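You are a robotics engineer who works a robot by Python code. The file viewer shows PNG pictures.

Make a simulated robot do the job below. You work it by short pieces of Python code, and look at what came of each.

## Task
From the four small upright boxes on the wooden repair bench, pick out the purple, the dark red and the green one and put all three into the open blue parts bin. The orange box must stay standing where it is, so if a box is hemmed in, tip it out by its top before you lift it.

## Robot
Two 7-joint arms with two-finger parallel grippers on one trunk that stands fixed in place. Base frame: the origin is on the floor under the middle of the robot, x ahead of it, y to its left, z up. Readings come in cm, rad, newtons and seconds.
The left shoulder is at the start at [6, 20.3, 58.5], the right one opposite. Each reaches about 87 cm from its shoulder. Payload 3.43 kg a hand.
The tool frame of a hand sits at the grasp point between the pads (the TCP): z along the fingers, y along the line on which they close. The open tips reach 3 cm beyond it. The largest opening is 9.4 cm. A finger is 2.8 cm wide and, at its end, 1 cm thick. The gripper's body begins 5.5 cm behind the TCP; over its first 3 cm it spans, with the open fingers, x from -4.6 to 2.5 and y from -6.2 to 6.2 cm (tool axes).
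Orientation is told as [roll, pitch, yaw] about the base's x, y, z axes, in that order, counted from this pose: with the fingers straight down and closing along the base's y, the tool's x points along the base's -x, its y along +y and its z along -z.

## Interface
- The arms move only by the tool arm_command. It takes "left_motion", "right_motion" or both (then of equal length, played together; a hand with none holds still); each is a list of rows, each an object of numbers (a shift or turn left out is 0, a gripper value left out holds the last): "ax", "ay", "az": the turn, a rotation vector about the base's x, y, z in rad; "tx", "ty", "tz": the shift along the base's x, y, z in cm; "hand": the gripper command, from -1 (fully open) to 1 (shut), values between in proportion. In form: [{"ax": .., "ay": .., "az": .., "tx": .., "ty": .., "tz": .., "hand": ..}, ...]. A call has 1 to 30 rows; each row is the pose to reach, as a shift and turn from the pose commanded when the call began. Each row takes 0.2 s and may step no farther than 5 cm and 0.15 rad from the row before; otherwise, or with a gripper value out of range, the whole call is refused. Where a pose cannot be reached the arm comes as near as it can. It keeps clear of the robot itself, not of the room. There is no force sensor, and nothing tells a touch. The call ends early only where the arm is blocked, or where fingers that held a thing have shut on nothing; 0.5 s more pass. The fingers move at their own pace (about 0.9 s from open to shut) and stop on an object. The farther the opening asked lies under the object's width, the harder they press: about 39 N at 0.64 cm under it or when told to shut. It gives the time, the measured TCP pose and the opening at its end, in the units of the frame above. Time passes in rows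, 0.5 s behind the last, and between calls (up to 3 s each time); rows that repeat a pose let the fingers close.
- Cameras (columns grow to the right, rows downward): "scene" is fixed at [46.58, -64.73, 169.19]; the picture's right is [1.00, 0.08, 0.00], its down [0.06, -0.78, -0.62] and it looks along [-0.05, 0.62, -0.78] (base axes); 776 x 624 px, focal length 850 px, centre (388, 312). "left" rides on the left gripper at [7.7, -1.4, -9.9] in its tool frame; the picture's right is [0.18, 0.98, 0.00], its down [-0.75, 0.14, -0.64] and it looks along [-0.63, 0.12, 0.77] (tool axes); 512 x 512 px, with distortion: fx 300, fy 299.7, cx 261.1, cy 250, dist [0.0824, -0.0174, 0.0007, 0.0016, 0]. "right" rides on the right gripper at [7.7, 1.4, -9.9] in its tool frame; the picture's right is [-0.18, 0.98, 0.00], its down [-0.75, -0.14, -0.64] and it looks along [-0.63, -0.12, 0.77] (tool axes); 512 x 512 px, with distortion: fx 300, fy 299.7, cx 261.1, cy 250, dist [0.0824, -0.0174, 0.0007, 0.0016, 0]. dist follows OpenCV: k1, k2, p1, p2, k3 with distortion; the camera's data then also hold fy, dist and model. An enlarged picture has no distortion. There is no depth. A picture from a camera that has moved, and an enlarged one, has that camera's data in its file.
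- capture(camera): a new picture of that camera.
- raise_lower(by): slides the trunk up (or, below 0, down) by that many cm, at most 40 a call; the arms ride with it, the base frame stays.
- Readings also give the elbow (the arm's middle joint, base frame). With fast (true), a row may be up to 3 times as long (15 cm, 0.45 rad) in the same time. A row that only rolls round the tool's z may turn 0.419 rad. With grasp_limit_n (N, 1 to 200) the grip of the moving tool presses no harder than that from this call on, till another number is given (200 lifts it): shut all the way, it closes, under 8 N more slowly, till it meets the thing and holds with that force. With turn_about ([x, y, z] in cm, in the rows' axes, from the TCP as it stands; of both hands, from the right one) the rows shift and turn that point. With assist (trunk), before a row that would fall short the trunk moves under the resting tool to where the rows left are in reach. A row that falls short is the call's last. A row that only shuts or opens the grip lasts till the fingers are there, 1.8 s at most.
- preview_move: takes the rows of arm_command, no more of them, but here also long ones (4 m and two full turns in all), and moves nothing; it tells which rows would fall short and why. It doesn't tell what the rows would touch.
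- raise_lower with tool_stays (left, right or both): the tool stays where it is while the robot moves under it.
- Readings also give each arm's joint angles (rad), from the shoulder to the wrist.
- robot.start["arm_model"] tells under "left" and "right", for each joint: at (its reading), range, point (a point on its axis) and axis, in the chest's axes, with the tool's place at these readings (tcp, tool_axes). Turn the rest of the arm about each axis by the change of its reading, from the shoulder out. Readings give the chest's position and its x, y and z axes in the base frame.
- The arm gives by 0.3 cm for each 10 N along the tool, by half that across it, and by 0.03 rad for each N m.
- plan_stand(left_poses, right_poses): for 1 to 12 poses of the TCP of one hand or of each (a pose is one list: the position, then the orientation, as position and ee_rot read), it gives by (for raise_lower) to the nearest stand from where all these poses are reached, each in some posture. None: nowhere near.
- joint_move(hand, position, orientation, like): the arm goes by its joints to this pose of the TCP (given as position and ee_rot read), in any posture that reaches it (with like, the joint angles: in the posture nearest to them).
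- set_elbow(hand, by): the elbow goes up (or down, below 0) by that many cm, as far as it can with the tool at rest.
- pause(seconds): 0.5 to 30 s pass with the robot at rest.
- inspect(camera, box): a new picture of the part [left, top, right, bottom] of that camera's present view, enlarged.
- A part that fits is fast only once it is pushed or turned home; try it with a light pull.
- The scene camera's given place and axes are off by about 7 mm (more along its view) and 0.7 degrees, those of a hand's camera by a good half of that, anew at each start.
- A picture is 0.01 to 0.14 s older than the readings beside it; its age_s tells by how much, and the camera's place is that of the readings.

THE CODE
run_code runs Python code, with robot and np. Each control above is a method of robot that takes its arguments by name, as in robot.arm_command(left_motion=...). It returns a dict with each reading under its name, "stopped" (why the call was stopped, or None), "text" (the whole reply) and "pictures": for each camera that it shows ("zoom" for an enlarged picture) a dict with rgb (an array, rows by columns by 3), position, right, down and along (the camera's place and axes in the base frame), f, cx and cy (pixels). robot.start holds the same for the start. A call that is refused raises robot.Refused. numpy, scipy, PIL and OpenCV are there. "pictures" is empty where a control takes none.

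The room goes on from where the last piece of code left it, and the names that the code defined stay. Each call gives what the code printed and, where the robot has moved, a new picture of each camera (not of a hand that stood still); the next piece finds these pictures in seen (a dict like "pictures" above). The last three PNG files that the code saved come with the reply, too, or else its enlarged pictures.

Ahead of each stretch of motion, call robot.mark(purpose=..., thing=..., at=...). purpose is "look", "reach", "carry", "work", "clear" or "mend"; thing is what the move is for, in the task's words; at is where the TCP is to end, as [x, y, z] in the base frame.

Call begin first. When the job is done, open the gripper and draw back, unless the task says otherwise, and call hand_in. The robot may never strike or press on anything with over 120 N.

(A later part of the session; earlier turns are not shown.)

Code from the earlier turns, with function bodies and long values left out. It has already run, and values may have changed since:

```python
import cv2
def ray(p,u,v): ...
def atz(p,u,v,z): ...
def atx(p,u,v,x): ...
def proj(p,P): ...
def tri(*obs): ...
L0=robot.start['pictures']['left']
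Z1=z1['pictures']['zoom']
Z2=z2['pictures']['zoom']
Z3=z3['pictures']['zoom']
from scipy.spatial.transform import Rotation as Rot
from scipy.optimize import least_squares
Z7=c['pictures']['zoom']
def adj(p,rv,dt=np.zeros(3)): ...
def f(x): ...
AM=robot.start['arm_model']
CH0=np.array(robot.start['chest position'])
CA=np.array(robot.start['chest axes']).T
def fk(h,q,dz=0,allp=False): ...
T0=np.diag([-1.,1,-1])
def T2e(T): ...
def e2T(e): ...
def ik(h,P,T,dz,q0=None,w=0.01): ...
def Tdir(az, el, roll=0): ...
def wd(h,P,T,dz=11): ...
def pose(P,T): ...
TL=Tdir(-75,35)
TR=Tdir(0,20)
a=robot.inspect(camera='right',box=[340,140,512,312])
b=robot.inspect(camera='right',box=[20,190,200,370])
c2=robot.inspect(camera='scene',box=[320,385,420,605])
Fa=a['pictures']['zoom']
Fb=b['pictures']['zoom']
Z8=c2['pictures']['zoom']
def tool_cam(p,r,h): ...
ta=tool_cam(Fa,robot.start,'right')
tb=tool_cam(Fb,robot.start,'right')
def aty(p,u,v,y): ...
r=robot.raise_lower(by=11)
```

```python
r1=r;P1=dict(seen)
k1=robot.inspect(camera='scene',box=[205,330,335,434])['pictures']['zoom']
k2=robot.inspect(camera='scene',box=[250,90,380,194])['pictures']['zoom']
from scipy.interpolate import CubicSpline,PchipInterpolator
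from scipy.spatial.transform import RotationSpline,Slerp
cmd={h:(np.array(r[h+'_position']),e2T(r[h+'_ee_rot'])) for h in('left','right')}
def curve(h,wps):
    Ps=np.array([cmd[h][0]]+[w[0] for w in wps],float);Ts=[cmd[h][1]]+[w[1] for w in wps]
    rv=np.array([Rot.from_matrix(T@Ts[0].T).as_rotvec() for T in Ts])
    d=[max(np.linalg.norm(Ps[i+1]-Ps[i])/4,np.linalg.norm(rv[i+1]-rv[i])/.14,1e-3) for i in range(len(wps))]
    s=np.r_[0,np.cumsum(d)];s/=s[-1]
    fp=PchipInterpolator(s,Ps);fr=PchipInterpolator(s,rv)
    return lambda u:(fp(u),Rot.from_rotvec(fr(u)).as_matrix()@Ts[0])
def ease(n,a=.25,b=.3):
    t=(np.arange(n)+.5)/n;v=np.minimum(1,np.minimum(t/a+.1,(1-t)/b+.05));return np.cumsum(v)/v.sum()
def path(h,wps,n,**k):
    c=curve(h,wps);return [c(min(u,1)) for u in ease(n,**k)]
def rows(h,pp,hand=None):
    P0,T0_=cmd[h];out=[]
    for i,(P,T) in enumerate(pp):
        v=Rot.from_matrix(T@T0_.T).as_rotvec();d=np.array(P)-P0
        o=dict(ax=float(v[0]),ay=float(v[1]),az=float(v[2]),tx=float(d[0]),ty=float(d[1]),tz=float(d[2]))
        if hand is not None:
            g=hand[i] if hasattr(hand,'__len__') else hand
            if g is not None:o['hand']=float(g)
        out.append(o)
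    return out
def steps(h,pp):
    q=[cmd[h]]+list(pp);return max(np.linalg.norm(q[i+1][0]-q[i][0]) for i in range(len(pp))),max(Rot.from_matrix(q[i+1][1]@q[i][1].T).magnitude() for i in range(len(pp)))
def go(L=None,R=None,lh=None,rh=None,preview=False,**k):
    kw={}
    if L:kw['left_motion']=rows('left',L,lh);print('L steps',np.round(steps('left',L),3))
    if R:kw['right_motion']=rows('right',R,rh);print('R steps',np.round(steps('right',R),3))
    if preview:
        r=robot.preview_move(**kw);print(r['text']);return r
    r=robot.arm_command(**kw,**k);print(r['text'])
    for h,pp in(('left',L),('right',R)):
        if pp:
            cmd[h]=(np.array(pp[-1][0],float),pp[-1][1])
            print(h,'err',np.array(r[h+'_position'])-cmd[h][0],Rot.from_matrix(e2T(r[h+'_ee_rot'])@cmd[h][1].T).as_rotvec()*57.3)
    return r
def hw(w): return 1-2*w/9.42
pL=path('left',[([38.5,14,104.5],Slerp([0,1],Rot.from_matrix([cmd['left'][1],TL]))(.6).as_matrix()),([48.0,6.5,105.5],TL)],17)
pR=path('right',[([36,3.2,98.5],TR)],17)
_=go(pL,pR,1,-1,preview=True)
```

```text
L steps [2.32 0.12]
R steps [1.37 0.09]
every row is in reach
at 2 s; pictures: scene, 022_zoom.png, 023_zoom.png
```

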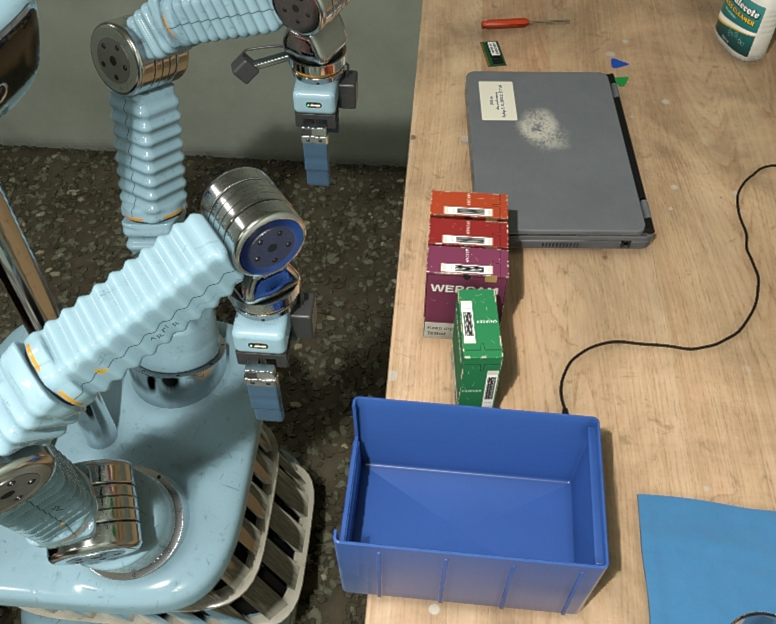

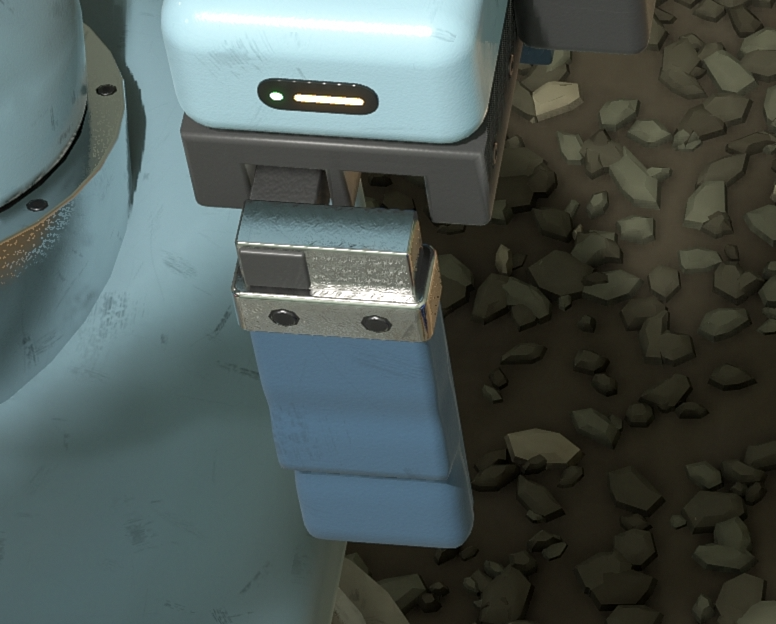

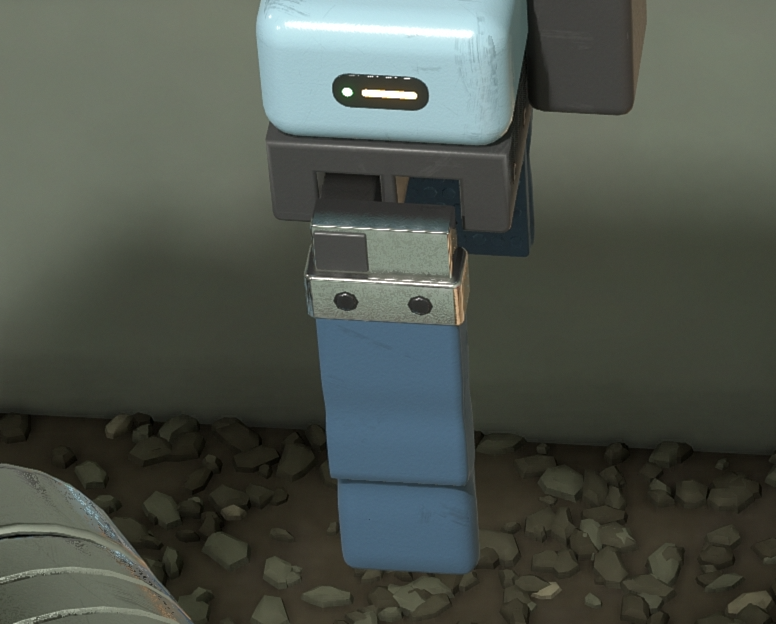

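```python
e=atx(P1['left'],260,267,42.7);print(e)
assert abs(e[2]-88.1)<1.2
robot.mark(purpose='reach',thing='dark red box',at=[48.0,6.5,105.5])
pL=path('left',[([38.5,14,104.5],Slerp([0,1],Rot.from_matrix([cmd['left'][1],TL]))(.6).as_matrix()),([48.0,6.5,105.5],TL)],15)
pR=path('right',[([36,3.2,98.5],TR)],15)
r2=go(pL,pR,1,-1)
```

```text
[42.7  22.23 87.93]
L steps [2.67 0.14]
R steps [1.55 0.11]
time_s: 6.2
left_position: [47.95, 6.53, 105.86]
left_ee_rot: [-0.008, -0.96, -1.297]
left_width: 0.02
left_joint angles: [-0.07, 0.237, 0.415, 1.026, 0.318, 1.426, -0.866]
left_elbow: [17.11, 28.91, 100.89]
right_position: [35.88, 3.25, 98.64]
right_ee_rot: [-0.009, -1.226, 0.008]
right_width: 9.41
right_joint angles: [-0.55, 0.065, 0.763, 1.897, -1.356, 1.349, 1.522]
right_elbow: [8.79, -27.62, 103.1]
left joints allow a turn about the tool's z of: [2.269, -3.84]
right joints allow a turn about the tool's z of: [1.396, -4.538]
trunk travel left (down, up): [-25.0, 0.0]
chest position: [0.13, 0.03, 69.47]
chest axes: [[1.0, 0.0, -0.0016], [0.0, 1.0, -0.0004], [0.0016, 0.0004, 1.0]]
left err [-0.05  0.03  0.36] [-0.07  0.25  0.31]
right err [-0.12  0.05  0.14] [-0.17 -0.25 -0.03]
at 6 s; pictures: scene, right, left
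```

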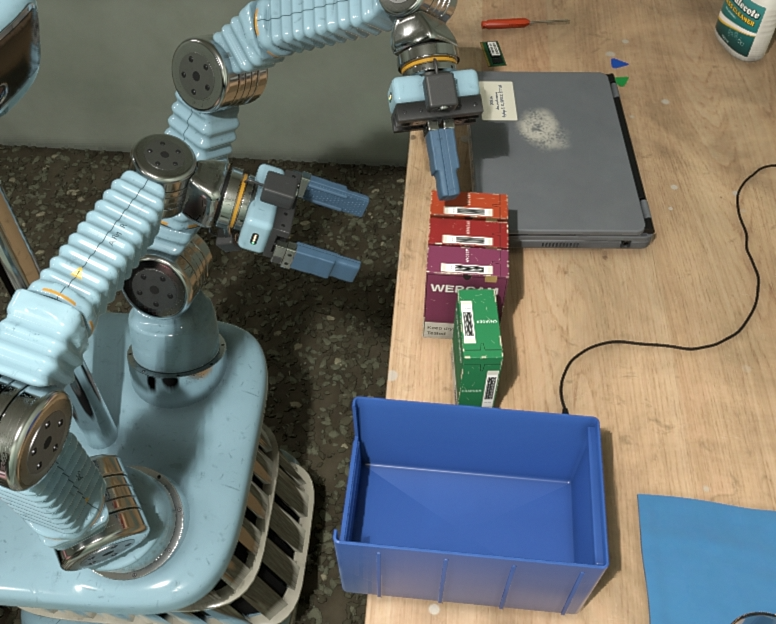

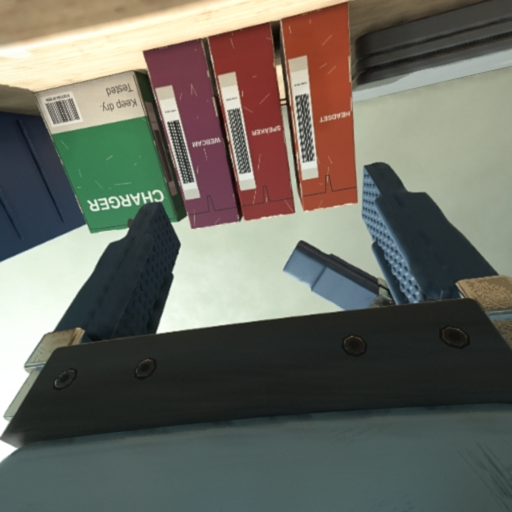

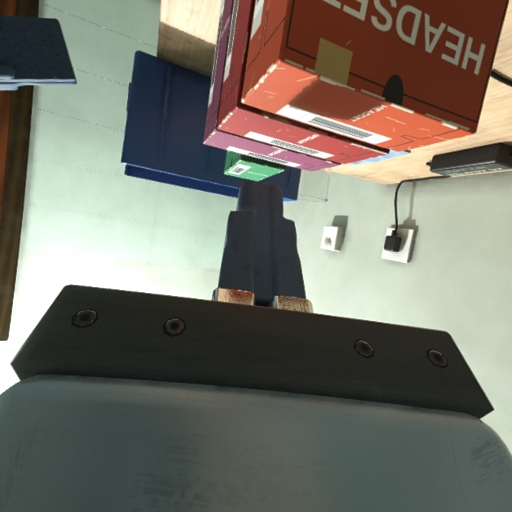

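```python
P2=dict(seen)
def zoom(cam,box): return robot.inspect(camera=cam,box=box)['pictures']['zoom']
m1=zoom('right',[180,140,380,340])
m2=zoom('left',[190,70,350,230])
m3=zoom('scene',[400,160,530,264])
```

```text
at 6 s; pictures: 028_zoom.png, 029_zoom.png, 030_zoom.png
```

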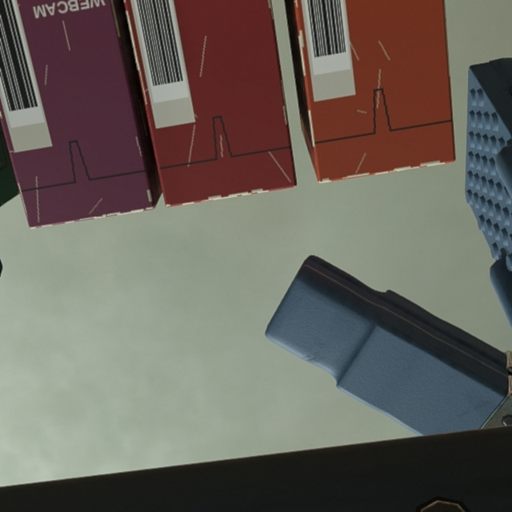

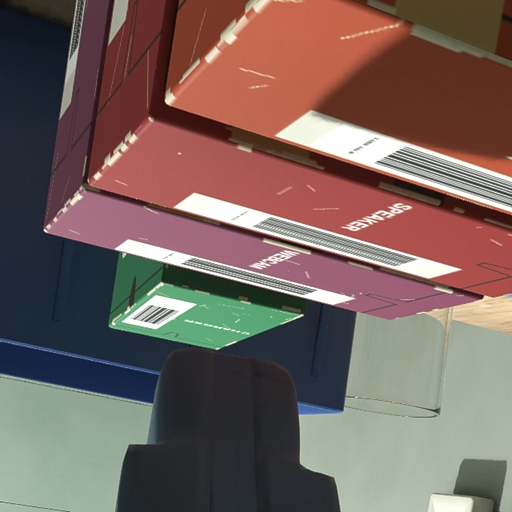

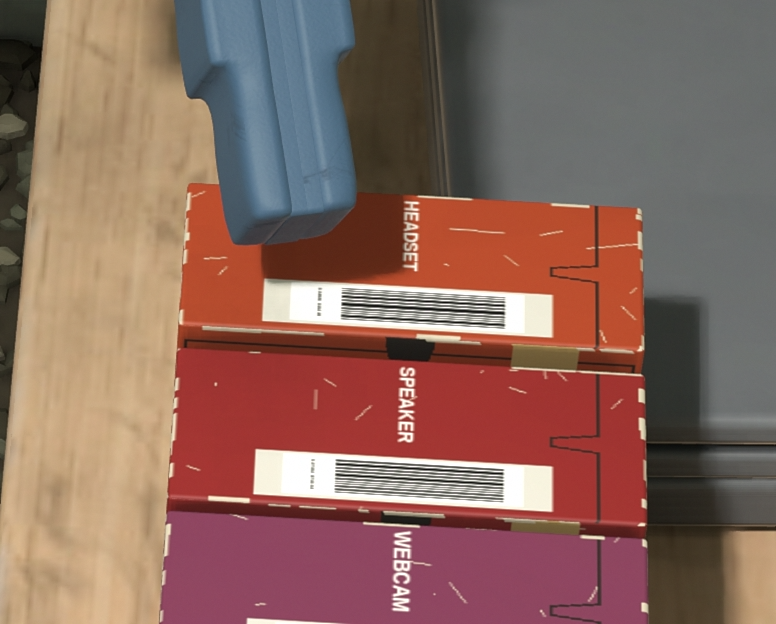

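```python
m4=zoom('right',[130,0,370,240])
m5=zoom('right',[0,40,220,260])
m6=zoom('scene',[250,180,380,284])
```

```text
at 6 s; pictures: 031_zoom.png, 032_zoom.png, 033_zoom.png
```

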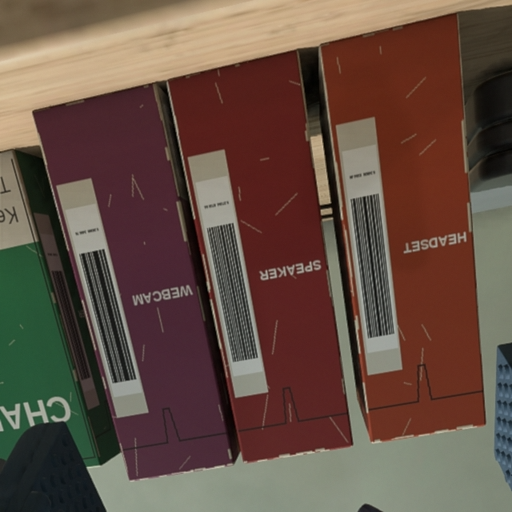

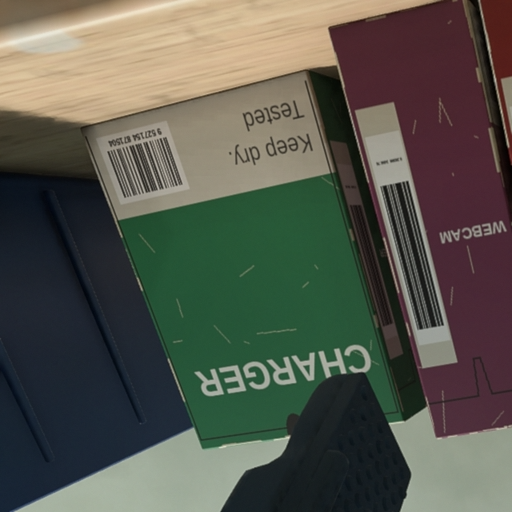

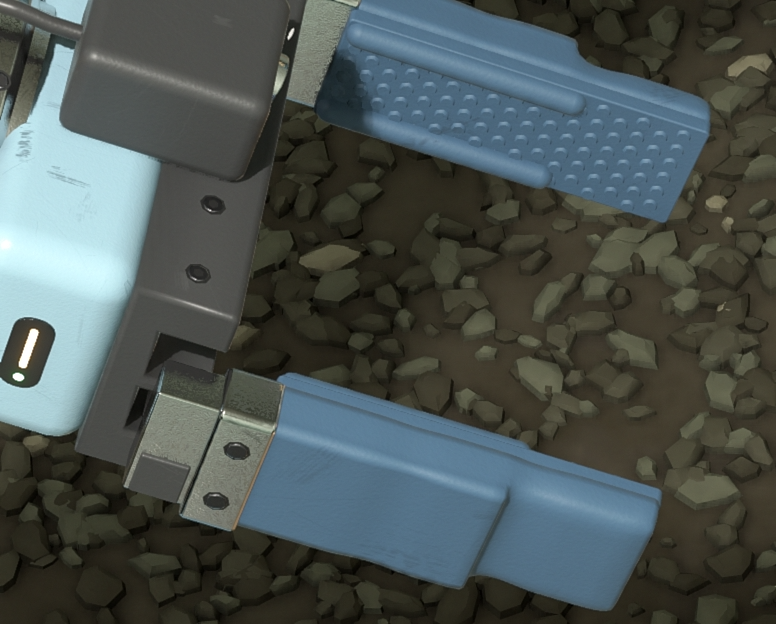

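```python
m7=zoom('left',[0,0,200,200])
m8=zoom('left',[312,40,512,240])
```

```text
at 6 s; pictures: 034_zoom.png, 035_zoom.png
```

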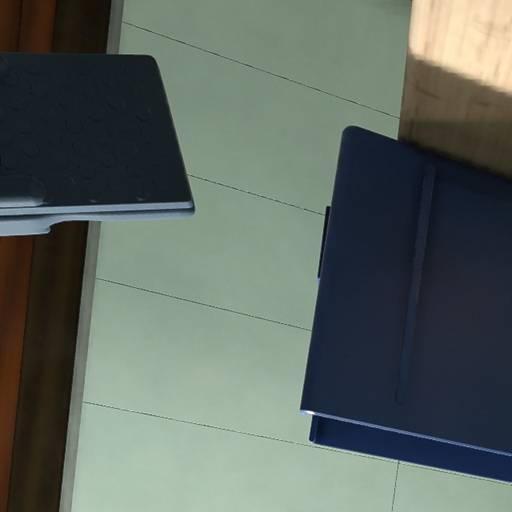

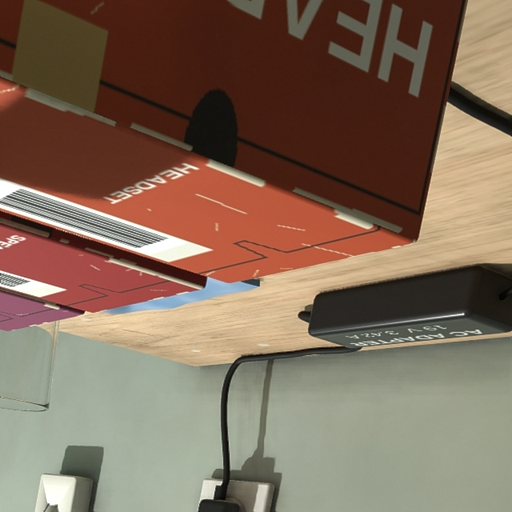

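```python
RD={'0':robot.start,'1':r1,'2':r2}
OBS=[]
def ob(pic,cam,rd,pt,uv,s=1.5): OBS.append((pic,cam,rd,pt,np.array(uv,float),s))
def B(n,a,b,t): return ('box',n,a,b,t)
for n,pts in [('p',[(179,399),(500,417),(499,310),(186,294)]),('r',[(186,285),(499,302),(497,204),(192,187)]),('o',[(193,172),(497,189),(496,96),(199,80)])]:
    for (a_,b_),uv in zip([(-1,-1),(1,-1),(1,1),(-1,1)],pts): ob(Z1,'scene','0',B(n,a_,b_,1),uv)
ob(Z2,'scene','0',B('p',-1,-1,0),(164,262))
for (a_,b_),uv in zip([(1,1),(1,-1),(-1,-1),(-1,1)],[(301,75),(444,74),(478,338),(327,341)]): ob(Z2,'scene','0',B('g',a_,b_,1),uv)
for n,pts in [('p',[(33,110),(152,84),(130,480),(235,463)]),('r',[(168,80),(297,49),(245,462),(352,445)]),('o',[(320,45),(457,13),(371,443),(485,425)])]:
    for (b_,t_),uv in zip([(-1,0),(1,0),(-1,1),(1,1)],pts): ob(m4,'right','2',B(n,-1,b_,t_),uv)
for n,pts in [('p',[(30,228),(155,208)]),('r',[(166,206),(296,186)]),('o',[(318,182),(455,161)])]:
    for b_,uv in zip([-1,1],pts): ob(m1,'right','2',B(n,-1,b_,1),uv)
for k,uv in [((-1,1,0),(82,127)),((1,1,0),(305,70)),((-1,1,1),(202,448)),((1,1,1),(404,421))]: ob(m5,'right','2',B('g',*k),uv)
for k,uv in [(('o',-1,-1,1),(166,102)),(('r',-1,1,1),(151,117)),(('r',-1,-1,1),(87,182)),(('p',-1,1,1),(84,187)),(('p',-1,-1,1),(45,231)),(('g',1,1,1),(161,283)),(('g',1,-1,1),(304,314)),(('g',-1,1,1),(110,326))]: ob(m2,'left','2',B(*k),uv,2)
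for k,uv in [(('o',1,1,1),(417,241)),(('r',1,1,1),(206,287)),(('p',1,1,1),(84,313))]: ob(m8,'left','2',B(*k),uv,2)
def F(h,sx,sy): return ('tip',h,sx,sy)
ob(Fa,'right','0',F('right',1,1),(83,75),3);ob(Fa,'right','0',F('right',-1,1),(79,228),3);ob(Fb,'right','0',F('right',1,-1),(389,33),3);ob(Fb,'right','0',F('right',-1,-1),(446,156),3)
ob(m6,'scene','2',F('right',-1,1),(709,130),3);ob(m6,'scene','2',F('right',1,1),(667,222),3);ob(m6,'scene','2',F('right',-1,-1),(660,491),3)
ob(m7,'left','2',F('right',1,-1),(153,55),3);ob(m7,'left','2',F('right',-1,-1),(192,202),3)
for k,uv in [((1,-1),(402,412)),((-1,-1),(405,533)),((1,1),(890,499)),((-1,1),(843,603))]: ob(L0,'left','0',F('left',*k),np.array(uv)/2.5,1.2)
ob(m1,'right','2',F('left',1,0),(310,258),4);ob(m3,'scene','2',F('left',-1,0),(291,214),4);ob(m2,'left','2',F('left',1,0),(219,352),4)
for pic,rd,h,pts in [(Z7,'0','right',[(326,342),(407,347),(322,160)]),(k1,'1','right',[(284,317),(376,323),(276,97)]),(k2,'1','left',[(345,301),(420,305),(347,92)]),(m6,'2','right',[(216,500),(236,451),(19,377)])]:
    for n,uv in zip(['b1','b2','led'],pts): ob(pic,'scene',rd,('tool',h,n),uv,2)
PAR={'scene':(np.zeros(6),[.008]*3+[.5]*3),'left':(np.zeros(6),[.005]*3+[.3]*3),'right':(np.zeros(6),[.005]*3+[.3]*3),
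 'zt':([88.1],[3]),'dim':([9,4,11.7],[1]*3),'p':([51,-1.1,0],[3,3,.1]),'r':([51,3.3,0],[3,3,.1]),'o':([51,7.9,0],[3,3,.1]),'g':([52.4,-9.6,1.665],[3,3,.1]),
 'tip':([1.3,2.6],[.2,.5]),'b1':([.7,-6.2,-4.5],[.1,1,1]),'b2':([-.7,-6.2,-4.5],[.1,1,1]),'led':([.8,-5,-9],[1,2,2])}
for rd in RD:
    for h in('left','right'): PAR[h+rd]=(np.zeros(6),[.002]*3+[.04]*3)
def unpack(x):
    o={};i=0
    for k,(v,s) in PAR.items(): o[k]=x[i:i+len(v)];i+=len(v)
    return o
def hp(V,h,rd):
    e=V.get(h+rd,np.zeros(6));return np.array(RD[rd][h+'_position'])+e[3:],Rot.from_rotvec(e[:3]).as_matrix()@e2T(RD[rd][h+'_ee_rot'])
def cam(V,pic,c,rd=None):
    if c=='scene': return adj(pic,V[c][:3],V[c][3:])
    q=adj(tool_cam(pic,RD[rd],c),V[c][:3],V[c][3:]);P,T=hp(V,c,rd)
    for k in('right','down','along'): q[k]=T@q[k]
    q['position']=T@q['position']+P;return q
def point(V,pt,rd):
    if pt[0]=='box':
        _,n,a,b,t=pt;cx,cy,w=V[n];L,W,H=V['dim']
        return np.array([cx+a*L/2*np.cos(w)-b*W/2*np.sin(w),cy+a*L/2*np.sin(w)+b*W/2*np.cos(w),V['zt'][0]+t*H])
    P,T=hp(V,pt[1],rd)
    if pt[0]=='tip': return P+T@[pt[2]*V['tip'][0],pt[3]*RD[rd][pt[1]+'_width']/2,V['tip'][1]]
    return P+T@V[pt[2]]
def solve():
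    x0=np.concatenate([v for v,s in PAR.values()]).astype(float);sg=np.concatenate([s for v,s in PAR.values()])
    def f(x):
        V=unpack(x);cc={};r=[]
        for pic,c,rd,pt,uv,s in OBS:
            if id(pic) not in cc: cc[id(pic)]=cam(V,pic,c,rd)
            r.append((proj(cc[id(pic)],point(V,pt,rd))[0]-uv)/s)
        return np.r_[np.concatenate(r),(x-x0)/sg]
    s=least_squares(f,x0,x_scale=sg,loss='soft_l1',f_scale=2,max_nfev=25)
    sd=unpack(np.sqrt(np.diag(np.linalg.inv(s.jac.T@s.jac))));V=unpack(s.x)
    with np.printoptions(precision=3):
        for k in V: print(k,V[k],sd[k])
    res=s.fun[:2*len(OBS)].reshape(-1,2);print('rms',np.sqrt((res**2).mean()))
    for o,e in zip(OBS,res):
        if abs(e).max()>2: print(o[1:4],e)
    return V
V=solve()
print('left tip low edge',point(V,F('left',1,0),'2'))
```

```text
scene [ 0.001 -0.002 -0.003  0.272  0.293  0.353] [0.002 0.003 0.002 0.232 0.169 0.227]
left [ 0.001  0.001 -0.002  0.203  0.288 -0.281] [0.003 0.003 0.003 0.055 0.06  0.085]
right [ 0.001 -0.001  0.002  0.151 -0.115  0.381] [0.003 0.003 0.002 0.06  0.059 0.084]
zt [88.159] [0.065]
dim [ 8.907  3.908 11.824] [0.025 0.018 0.037]
p [51.051 -1.429 -0.002] [0.056 0.059 0.005]
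r [51.051  2.858 -0.001] [0.056 0.057 0.005]
o [51.071  7.406 -0.001] [0.058 0.059 0.005]
g [52.418 -9.882  1.671] [0.06  0.064 0.004]
tip [1.353 3.057] [0.019 0.065]
b1 [ 0.726 -6.259 -4.795] [0.048 0.076 0.067]
b2 [-0.774 -6.265 -4.801] [0.048 0.077 0.067]
led [ 0.612 -4.802 -8.817] [0.05  0.079 0.068]
left0 [ 0. -0.  0. -0. -0.  0.] [0.002 0.002 0.002 0.04  0.04  0.04 ]
right0 [-0.    -0.    -0.    -0.019  0.005  0.007] [0.002 0.002 0.002 0.035 0.036 0.039]
left1 [-0.     0.     0.     0.023  0.009  0.007] [0.002 0.002 0.002 0.039 0.038 0.037]
right1 [-0.     0.     0.     0.024  0.009 -0.001] [0.002 0.002 0.002 0.034 0.035 0.038]
left2 [ 0.001  0.    -0.    -0.075  0.018 -0.068] [0.002 0.002 0.002 0.047 0.039 0.043]
right2 [ 0.001 -0.001 -0.     0.028 -0.05   0.04 ] [0.002 0.002 0.002 0.04  0.045 0.038]
rms 0.6518914020447536
('right', '2', ('box', 'p', -1, 1, 0)) [ 2.08 -0.91]
('scene', '2', ('tip', 'left', -1, 0)) [ 3.2  -1.14]
('left', '2', ('tip', 'left', 1, 0)) [ 2.98 -0.73]
left tip low edge [ 48.32   4.88 102.93]
at 6 s; pictures: none, as the robot has not moved
```

```python
C3=cam(V,Z3,'scene');C7=cam(V,m7,'left','2');C5=cam(V,m5,'right','2');C8=cam(V,Z8,'scene')
def plane_hit(pa,uv1,uv2,pb,uv):
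    o,d1=ray(pa,*uv1);_,d2=ray(pa,*uv2);n=np.cross(d1,d2);o2,d=ray(pb,*uv);return o2+d*((o-o2)@n)/(d@n)
print('left rim',[plane_hit(C3,(110,87),(672,134),C7,uv) for uv in[(304,411),(505,451)]],[plane_hit(C3,(110,87),(672,134),C5,uv) for uv in[(190,429),(12,510)]])
print('right rim',[plane_hit(C3,(72,428),(690,487),C7,uv) for uv in[(314,441),(505,479)]])
for h in(99.2,):
    print('outer',[atz(C3,*uv,h)[:2] for uv in [(704,494),(682,134),(99,86),(57,433)]])
    print('inner',[atz(C3,*uv,h)[:2] for uv in [(697,487),(675,140),(106,92),(66,427)]])
    print('ledge',[atz(C3,*uv,h-1)[:2] for uv in [(672,481),(655,158)]],'front stubs',atz(C8,292,410,h),atz(C8,342,58,h))
print('floor',atz(C3,611,289,88.45),atz(C3,137,246,88.45))
print('front wall top',aty(C8,345,158,-21.3))
def boxpts(lo,hi,d=.4):
    g=[np.linspace(l,h,max(2,int(np.ceil((h-l)/d))+1)) for l,h in zip(lo,hi)]
    P=np.stack(np.meshgrid(*g,indexing='ij'),-1).reshape(-1,3)
    return P[(np.isclose(P,lo)|np.isclose(P,hi)).any(1)]
def handboxes(h,w):
    b=[]
    for s in(1,-1):
        for x,t,z0,z1_ in[(1.4,1.0,0,3.05),(1.4,1.5,-4.4,0),(1.6,1.6,-6.5,-4.4)]:
            y=sorted([s*w/2,s*(w/2+t)]);b.append(([-x,y[0],z0],[x,y[1],z1_]))
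    cy=1.55 if h=='right' else -1.55
    b+=[([-2.5,-5,-11.5],[2.5,5,-5.5]),([-4.6,-1.8,-11],[-2.5,1.8,-6.3]),([6.4,cy-1.8,-13],[10.6,cy+1.8,-8.8]),([2.5,cy-1.5,-15],[8,cy+1.5,-11.5]),([-4.2,-5,-25],[4.2,5,-11.5])]
    return [(np.array(l,float),np.array(u,float)) for l,u in b]
_hp={}
def handpts(h,w):
    k=(h,round(w,1))
    if k not in _hp:_hp[k]=np.concatenate([boxpts(l,u) for l,u in handboxes(h,k[1])])
    return _hp[k]
def sdist(W,P,T,bs):
    Q=(W-P)@T;best=1e9
    for l,u in bs:
        d=np.maximum(l-Q,Q-u);best=min(best,(np.linalg.norm(np.maximum(d,0),axis=1)+np.minimum(d.max(1),0)).min())
    return best
TL2=Tdir(-78,39)
offL=hp(V,'left','2')[0]-cmd['left'][0];offR=hp(V,'right','2')[0]-cmd['right'][0];print(offL,offR)
Pc=np.array([49.0,2.72,99.98-0.25])-TL2@[1.38,0,3.03]
def dtip(ph,a=3.15,b=12.0):
    ph=np.radians(ph);return np.array([a*np.cos(ph)-b*np.sin(ph)-a,0,a*np.sin(ph)+b*np.cos(ph)-b])
PG=np.array([42.9,2.86,97.6])
print(Pc,dtip(27),wd('left',Pc,TL2),'hand gap',sdist(handpts('left',0)@TL2.T+Pc+dtip(27),PG,TR,handboxes('right',7.5)))
pL=path('left',[(Pc-offL+[0,0.2,1.0],TL2),(Pc-offL,TL2)],8,b=.6)
tl=[(Pc-offL+dtip(27*u),TL2) for u in ease(12)]
tr=[cmd['right']]*8+path('right',[(PG-offR,TR)],12)
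_=go(pL+tl,tr,preview=True)
```

```text
left rim [array([ 40.56, -20.27, 100.46]), array([ 49.28, -20.39, 100.36])] [array([ 59.16, -20.74, 100.57]), array([ 47.67, -20.44, 100.48])]
right rim [array([ 40.28, -34.84, 100.33]), array([ 51.8 , -35.12, 100.34])]
outer [array([ 63.66, -35.12]), array([ 64.07, -19.94]), array([ 40.15, -19.45]), array([ 40.13, -34.6 ])]
inner [array([ 63.43, -34.88]), array([ 63.76, -20.24]), array([ 40.47, -19.72]), array([ 40.44, -34.35])]
ledge [array([ 62.77, -34.3 ]), array([ 63.12, -20.54])] front stubs [ 40.09 -33.34  99.2 ] [ 40.35 -20.48  99.2 ]
floor [ 62.91 -21.48  88.45] [ 41.69 -20.95  88.45]
front wall top [ 40.39 -21.3   93.83]
[-0.12  0.05  0.29] [-0.09  0.    0.18]
[ 48.69   4.17 102.71] [-5.79  0.    0.12] 60.59156266635873 hand gap 2.016238426083494
L steps [0.86 0.03]
R steps [0.77 0.  ]
every row is in reach
at 6 s; pictures: scene
```

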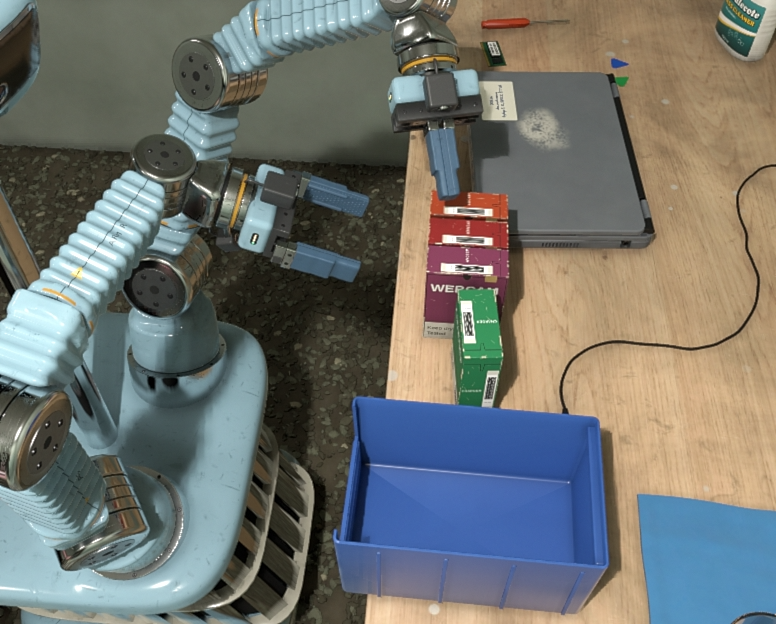

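```python
robot.mark(purpose='reach',thing='dark red box',at=[float(v) for v in Pc])
r3=go(pL)
print('true target',Pc,'meas',r3['left_position'])
n1=zoom('right',[220,170,340,290]);n2=zoom('left',[200,120,320,240]);n3=zoom('scene',[400,170,530,274])
```

```text
L steps [0.86 0.03]
time_s: 8.0
left_position: [48.55, 4.15, 102.9]
left_ee_rot: [-0.001, -0.895, -1.362]
left_width: 0.02
left_joint angles: [-0.108, 0.284, 0.422, 1.058, 0.264, 1.414, -0.89]
left_elbow: [18.66, 28.45, 100.64]
right_position: [35.84, 3.24, 98.65]
right_ee_rot: [-0.009, -1.226, 0.008]
right_width: 9.41
right_joint angles: [-0.55, 0.065, 0.763, 1.899, -1.356, 1.349, 1.524]
right_elbow: [8.79, -27.62, 103.1]
left joints allow a turn about the tool's z of: [2.269, -4.014]
trunk travel left (down, up): [-25.0, 0.0]
chest position: [0.11, 0.03, 69.49]
chest axes: [[1.0, 0.0, -0.0012], [0.0, 1.0, -0.0004], [0.0012, 0.0004, 1.0]]
left err [-0.27  0.02  0.48] [-0.28 -0.02 -0.08]
true target [ 48.69   4.17 102.71] meas [48.55, 4.15, 102.9]
at 8 s; pictures: scene, left, 039_zoom.png, 040_zoom.png, 041_zoom.png
```

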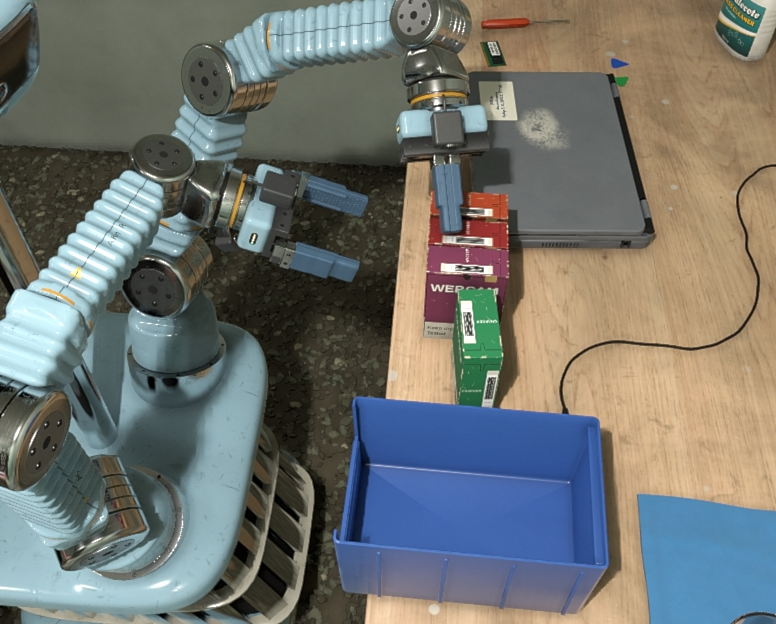

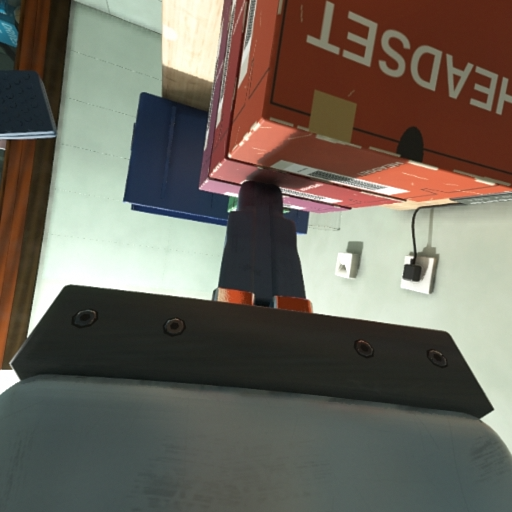

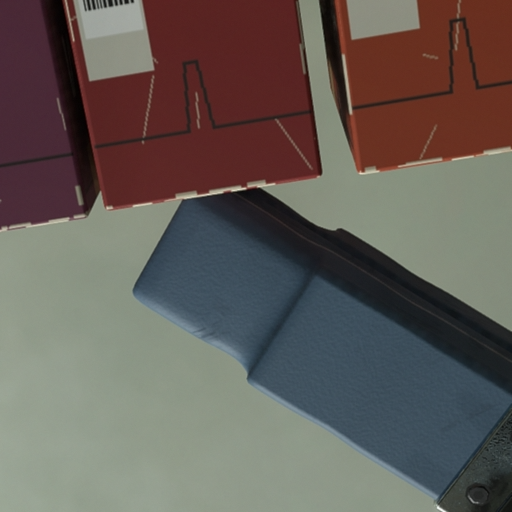

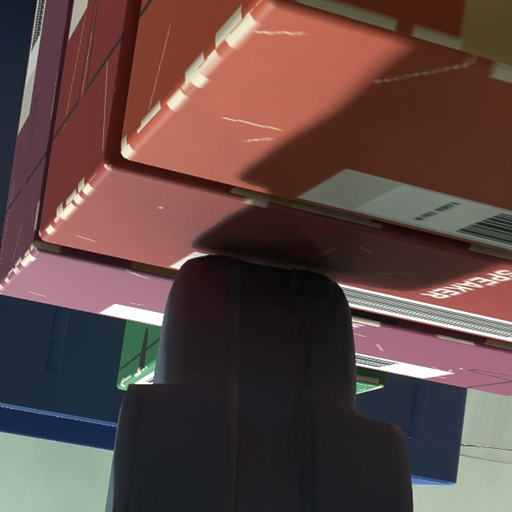

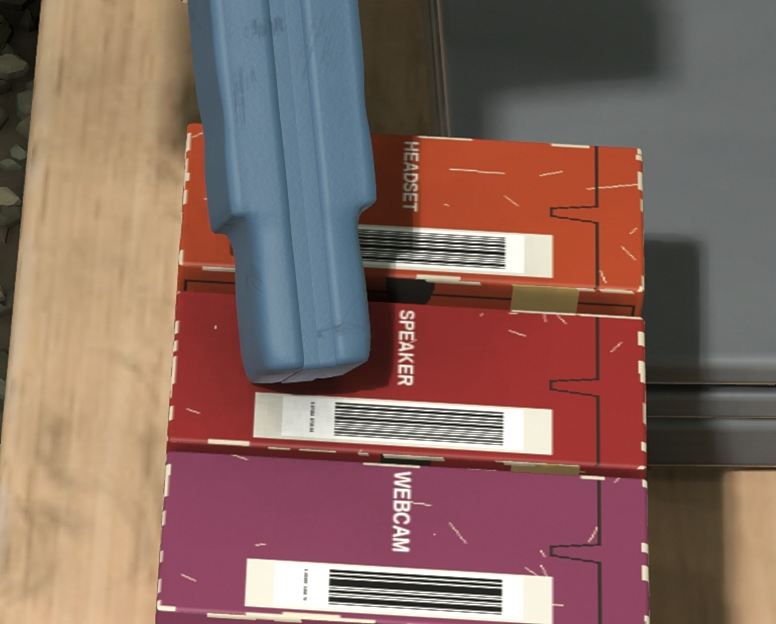

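```python
us=ease(14,a=.35,b=.3)
tl=[(Pc-offL+dtip(27*u)+[0,0,-0.13*min(1,(i+1)/2)],TL2) for i,u in enumerate(us)]
tr=path('right',[(PG-offR,TR)],14)
robot.mark(purpose='work',thing='dark red box',at=[float(v) for v in Pc+dtip(27)])
r4=go(tl,tr,None,hw(7.4))
n1=zoom('right',[150,90,390,330]);n3=zoom('scene',[370,170,530,298])
```

```text
L steps [0.58 0.  ]
R steps [0.66 0.  ]
time_s: 11.2
left_position: [42.91, 4.21, 102.64]
left_ee_rot: [-0.003, -0.893, -1.358]
left_width: 0.02
left_joint angles: [-0.077, 0.099, 0.428, 1.297, 0.339, 1.353, -0.904]
left_elbow: [12.59, 29.75, 101.91]
right_position: [42.72, 2.99, 97.53]
right_ee_rot: [-0.011, -1.224, 0.009]
right_width: 7.4
right_joint angles: [-0.475, 0.136, 0.686, 1.852, -1.445, 1.222, 1.501]
right_elbow: [11.75, -27.07, 103.12]
left joints allow a turn about the tool's z of: [2.094, -3.84]
right joints allow a turn about the tool's z of: [1.396, -4.363]
trunk travel left (down, up): [-25.0, 0.0]
chest position: [0.13, 0.03, 69.47]
chest axes: [[1.0, 0.0, -0.0015], [0.0, 1.0, -0.0004], [0.0015, 0.0004, 1.0]]
left err [-0.11  0.08  0.23] [-0.18  0.07  0.06]
right err [-0.27  0.13  0.11] [-0.21 -0.13 -0.08]
at 11 s; pictures: scene, right, left, 044_zoom.png, 045_zoom.png
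```

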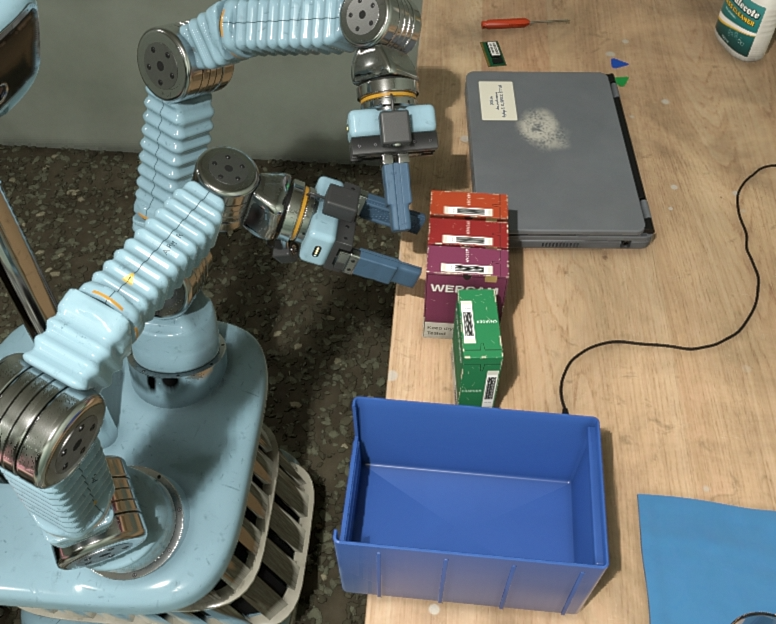

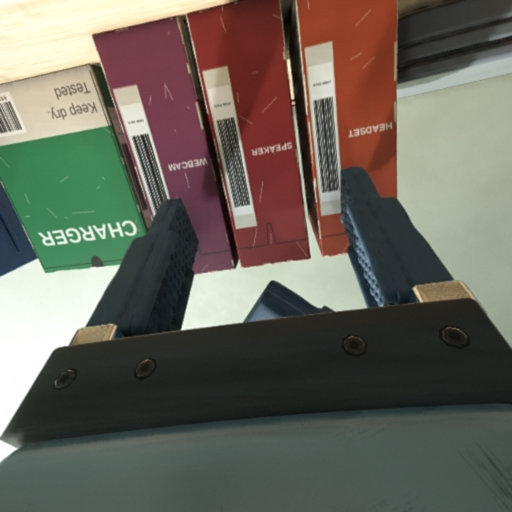

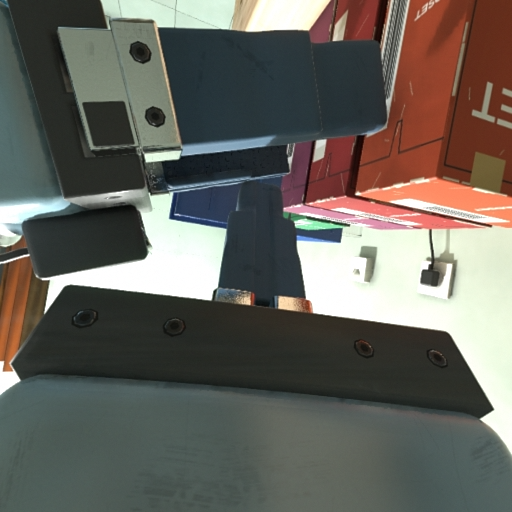

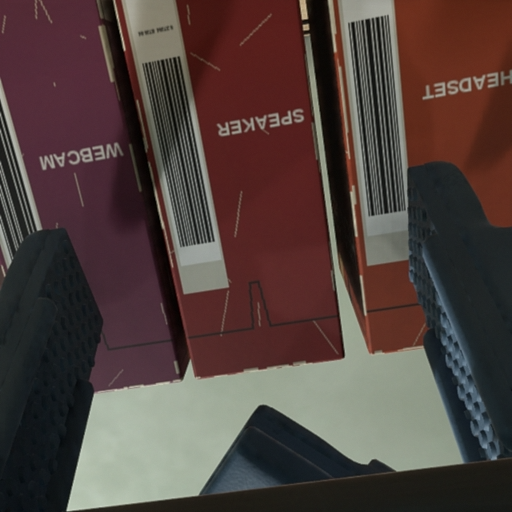

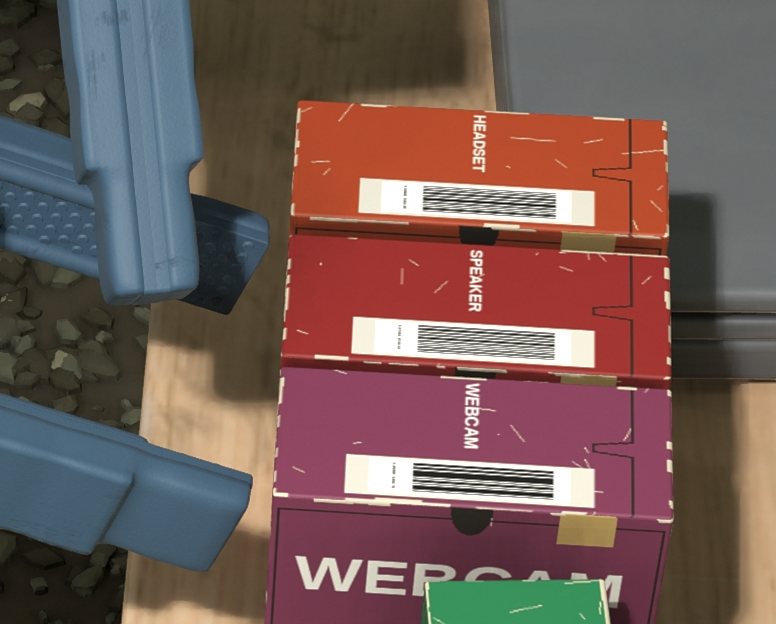

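```python
P4=dict(seen)
zz=zoom('scene',[400,170,560,330])
def shift(a,b,box):
    l,t,r_,bt=box;g=lambda p:cv2.cvtColor(p['rgb'][t:bt,l:r_],cv2.COLOR_RGB2GRAY).astype(np.float32)
    return cv2.findTransformECC(g(a),g(b),np.eye(2,3,dtype=np.float32),cv2.MOTION_TRANSLATION)[1][:,2]
for n,bx in[('o',(230,130,460,178)),('r',(230,215,460,292)),('p',(230,330,460,405))]: print(n,shift(Z1,zz,bx))
RD['4']=r4;RD['3']=r3
for h in('left','right'): PAR[h+'4']=(np.zeros(6),[.002]*3+[.04]*3)
for k,uv in [(('r',-1,-1,1),(195,378)),(('r',-1,1,1),(344,358)),(('o',-1,-1,1),(369,353)),(('p',-1,1,1),(182,380))]: ob(n1,'right','4',B(*k),uv)
V=solve()
C=cam(V,n1,'right','4');P,T=hp(V,'left','4')
o,d=ray(C,264,405);ot=T.T@(o-P);dt=T.T@d
for y in(-.7,0,.7):
    p=ot+dt*(y-ot[1])/dt[1];print('tip low pt in tool',p,'below TCP',(T@p)[2])
n4=zoom('left',[230,110,430,250])
```

```text
o [ 0.01 -0.  ]
r [-0.13  0.02]
p [-0.01  0.01]
scene [ 0.001 -0.002 -0.003  0.283  0.291  0.414] [0.002 0.003 0.002 0.232 0.166 0.226]
left [ 0.001  0.001 -0.003  0.224  0.291 -0.347] [0.003 0.003 0.003 0.055 0.06  0.078]
right [-0.    -0.001  0.002  0.155 -0.145  0.304] [0.003 0.003 0.002 0.06  0.058 0.077]
zt [88.115] [0.059]
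dim [ 8.915  3.915 11.846] [0.025 0.017 0.036]
p [51.057 -1.377 -0.001] [0.053 0.048 0.005]
r [51.056  2.914 -0.   ] [0.053 0.045 0.005]
o [51.076  7.468 -0.   ] [0.055 0.047 0.005]
g [52.428 -9.836  1.671] [0.057 0.055 0.004]
tip [1.356 3.015] [0.019 0.062]
b1 [ 0.723 -6.271 -4.839] [0.045 0.073 0.064]
b2 [-0.778 -6.277 -4.846] [0.045 0.074 0.064]
led [ 0.609 -4.815 -8.864] [0.047 0.076 0.065]
left0 [ 0.  0.  0. -0.  0.  0.] [0.002 0.002 0.002 0.04  0.04  0.04 ]
right0 [-0.    -0.    -0.    -0.018  0.003  0.006] [0.002 0.002 0.002 0.034 0.035 0.039]
left1 [-0.     0.     0.     0.018  0.007  0.005] [0.002 0.002 0.002 0.038 0.038 0.037]
right1 [-0.     0.     0.     0.025  0.008 -0.001] [0.002 0.002 0.002 0.034 0.035 0.038]
left2 [ 0.001  0.    -0.    -0.066  0.026 -0.101] [0.002 0.002 0.002 0.044 0.04  0.045]
right2 [ 0.001 -0.001  0.     0.055 -0.007  0.011] [0.002 0.002 0.002 0.044 0.032 0.032]
left4 [ 0. -0.  0. -0.  0. -0.] [0.002 0.002 0.002 0.04  0.04  0.04 ]
right4 [ 0.    -0.001 -0.    -0.022 -0.044  0.045] [0.002 0.002 0.002 0.04  0.035 0.036]
rms 0.6568888392575885
('right', '2', ('box', 'p', -1, 1, 0)) [ 2.26 -0.97]
('scene', '2', ('tip', 'left', -1, 0)) [ 3.18 -1.08]
('left', '2', ('tip', 'left', 1, 0)) [ 2.83 -0.64]
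tip low pt in tool [ 2.22 -0.7   3.08] below TCP -3.663493549901832
tip low pt in tool [ 1.8  -0.    3.04] below TCP -3.309707016434907
tip low pt in tool [1.38 0.7  3.  ] below TCP -2.9559204829679815
at 11 s; pictures: 047_zoom.png, 048_zoom.png
```

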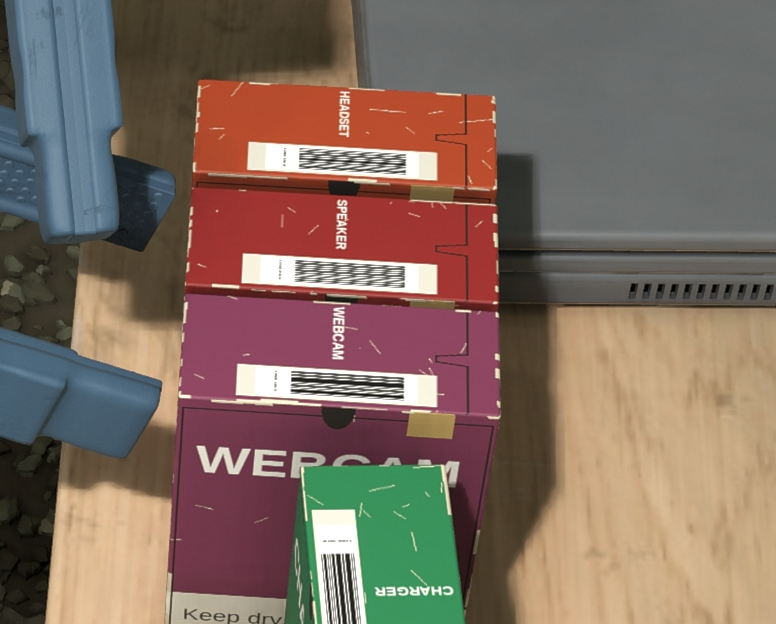

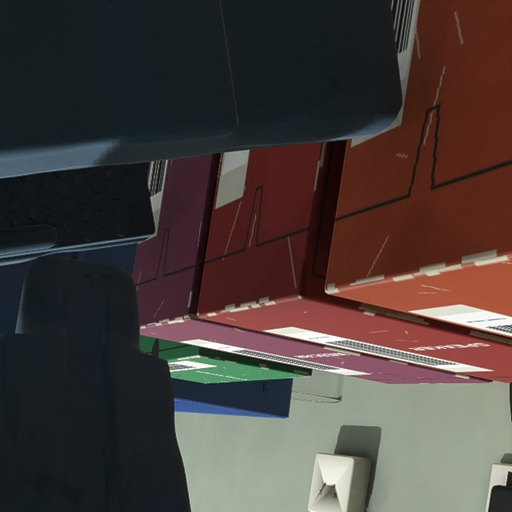

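```python
Pc2=np.array([48.45,2.78,99.96-0.55])-TL2@[1.38,0,3.03]-offL
print(Pc2,cmd['left'][0])
c0=cmd['left'][0]
pL=path('left',[(c0+[1.3,0,1.1],TL2),(Pc2+[-0.7,0,1.5],TL2),(Pc2,TL2)],10,b=.55)
d2=lambda ph:dtip(ph,a=2.2)*[1,1,1]-[0,0,0.1*min(1,ph/8)]
pL+=[(Pc2+d2(ph),TL2) for ph in(0.5,2,4,6)]
robot.mark(purpose='mend',thing='dark red box',at=[float(v) for v in pL[-1][0]+offL])
r5=go(pL)
n1=zoom('right',[150,90,390,330]);n3=zoom('scene',[400,170,560,330]);n2=zoom('left',[190,110,350,270])
```

```text
[ 48.27   4.19 102.1 ] [ 43.02   4.13 102.41]
L steps [1.12 0.  ]
time_s: 14.4
left_position: [46.72, 4.19, 102.88]
left_ee_rot: [0.001, -0.901, -1.361]
left_width: 0.02
left_joint angles: [-0.087, 0.216, 0.429, 1.152, 0.297, 1.381, -0.902]
left_elbow: [16.43, 29.28, 101.07]
right_position: [42.77, 2.86, 97.44]
right_ee_rot: [-0.01, -1.224, 0.009]
right_width: 7.4
right_joint angles: [-0.473, 0.136, 0.684, 1.854, -1.445, 1.218, 1.503]
right_elbow: [11.75, -27.07, 103.12]
left joints allow a turn about the tool's z of: [2.094, -4.014]
trunk travel left (down, up): [-25.0, 0.0]
chest position: [0.1, 0.02, 69.48]
chest axes: [[1.0, 0.0, -0.001], [0.0, 1.0, -0.0004], [0.001, 0.0004, 1.0]]
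left err [-0.28  0.    0.69] [-0.6  -0.16  0.07]
at 14 s; pictures: scene, left, 050_zoom.png, 051_zoom.png, 052_zoom.png
```

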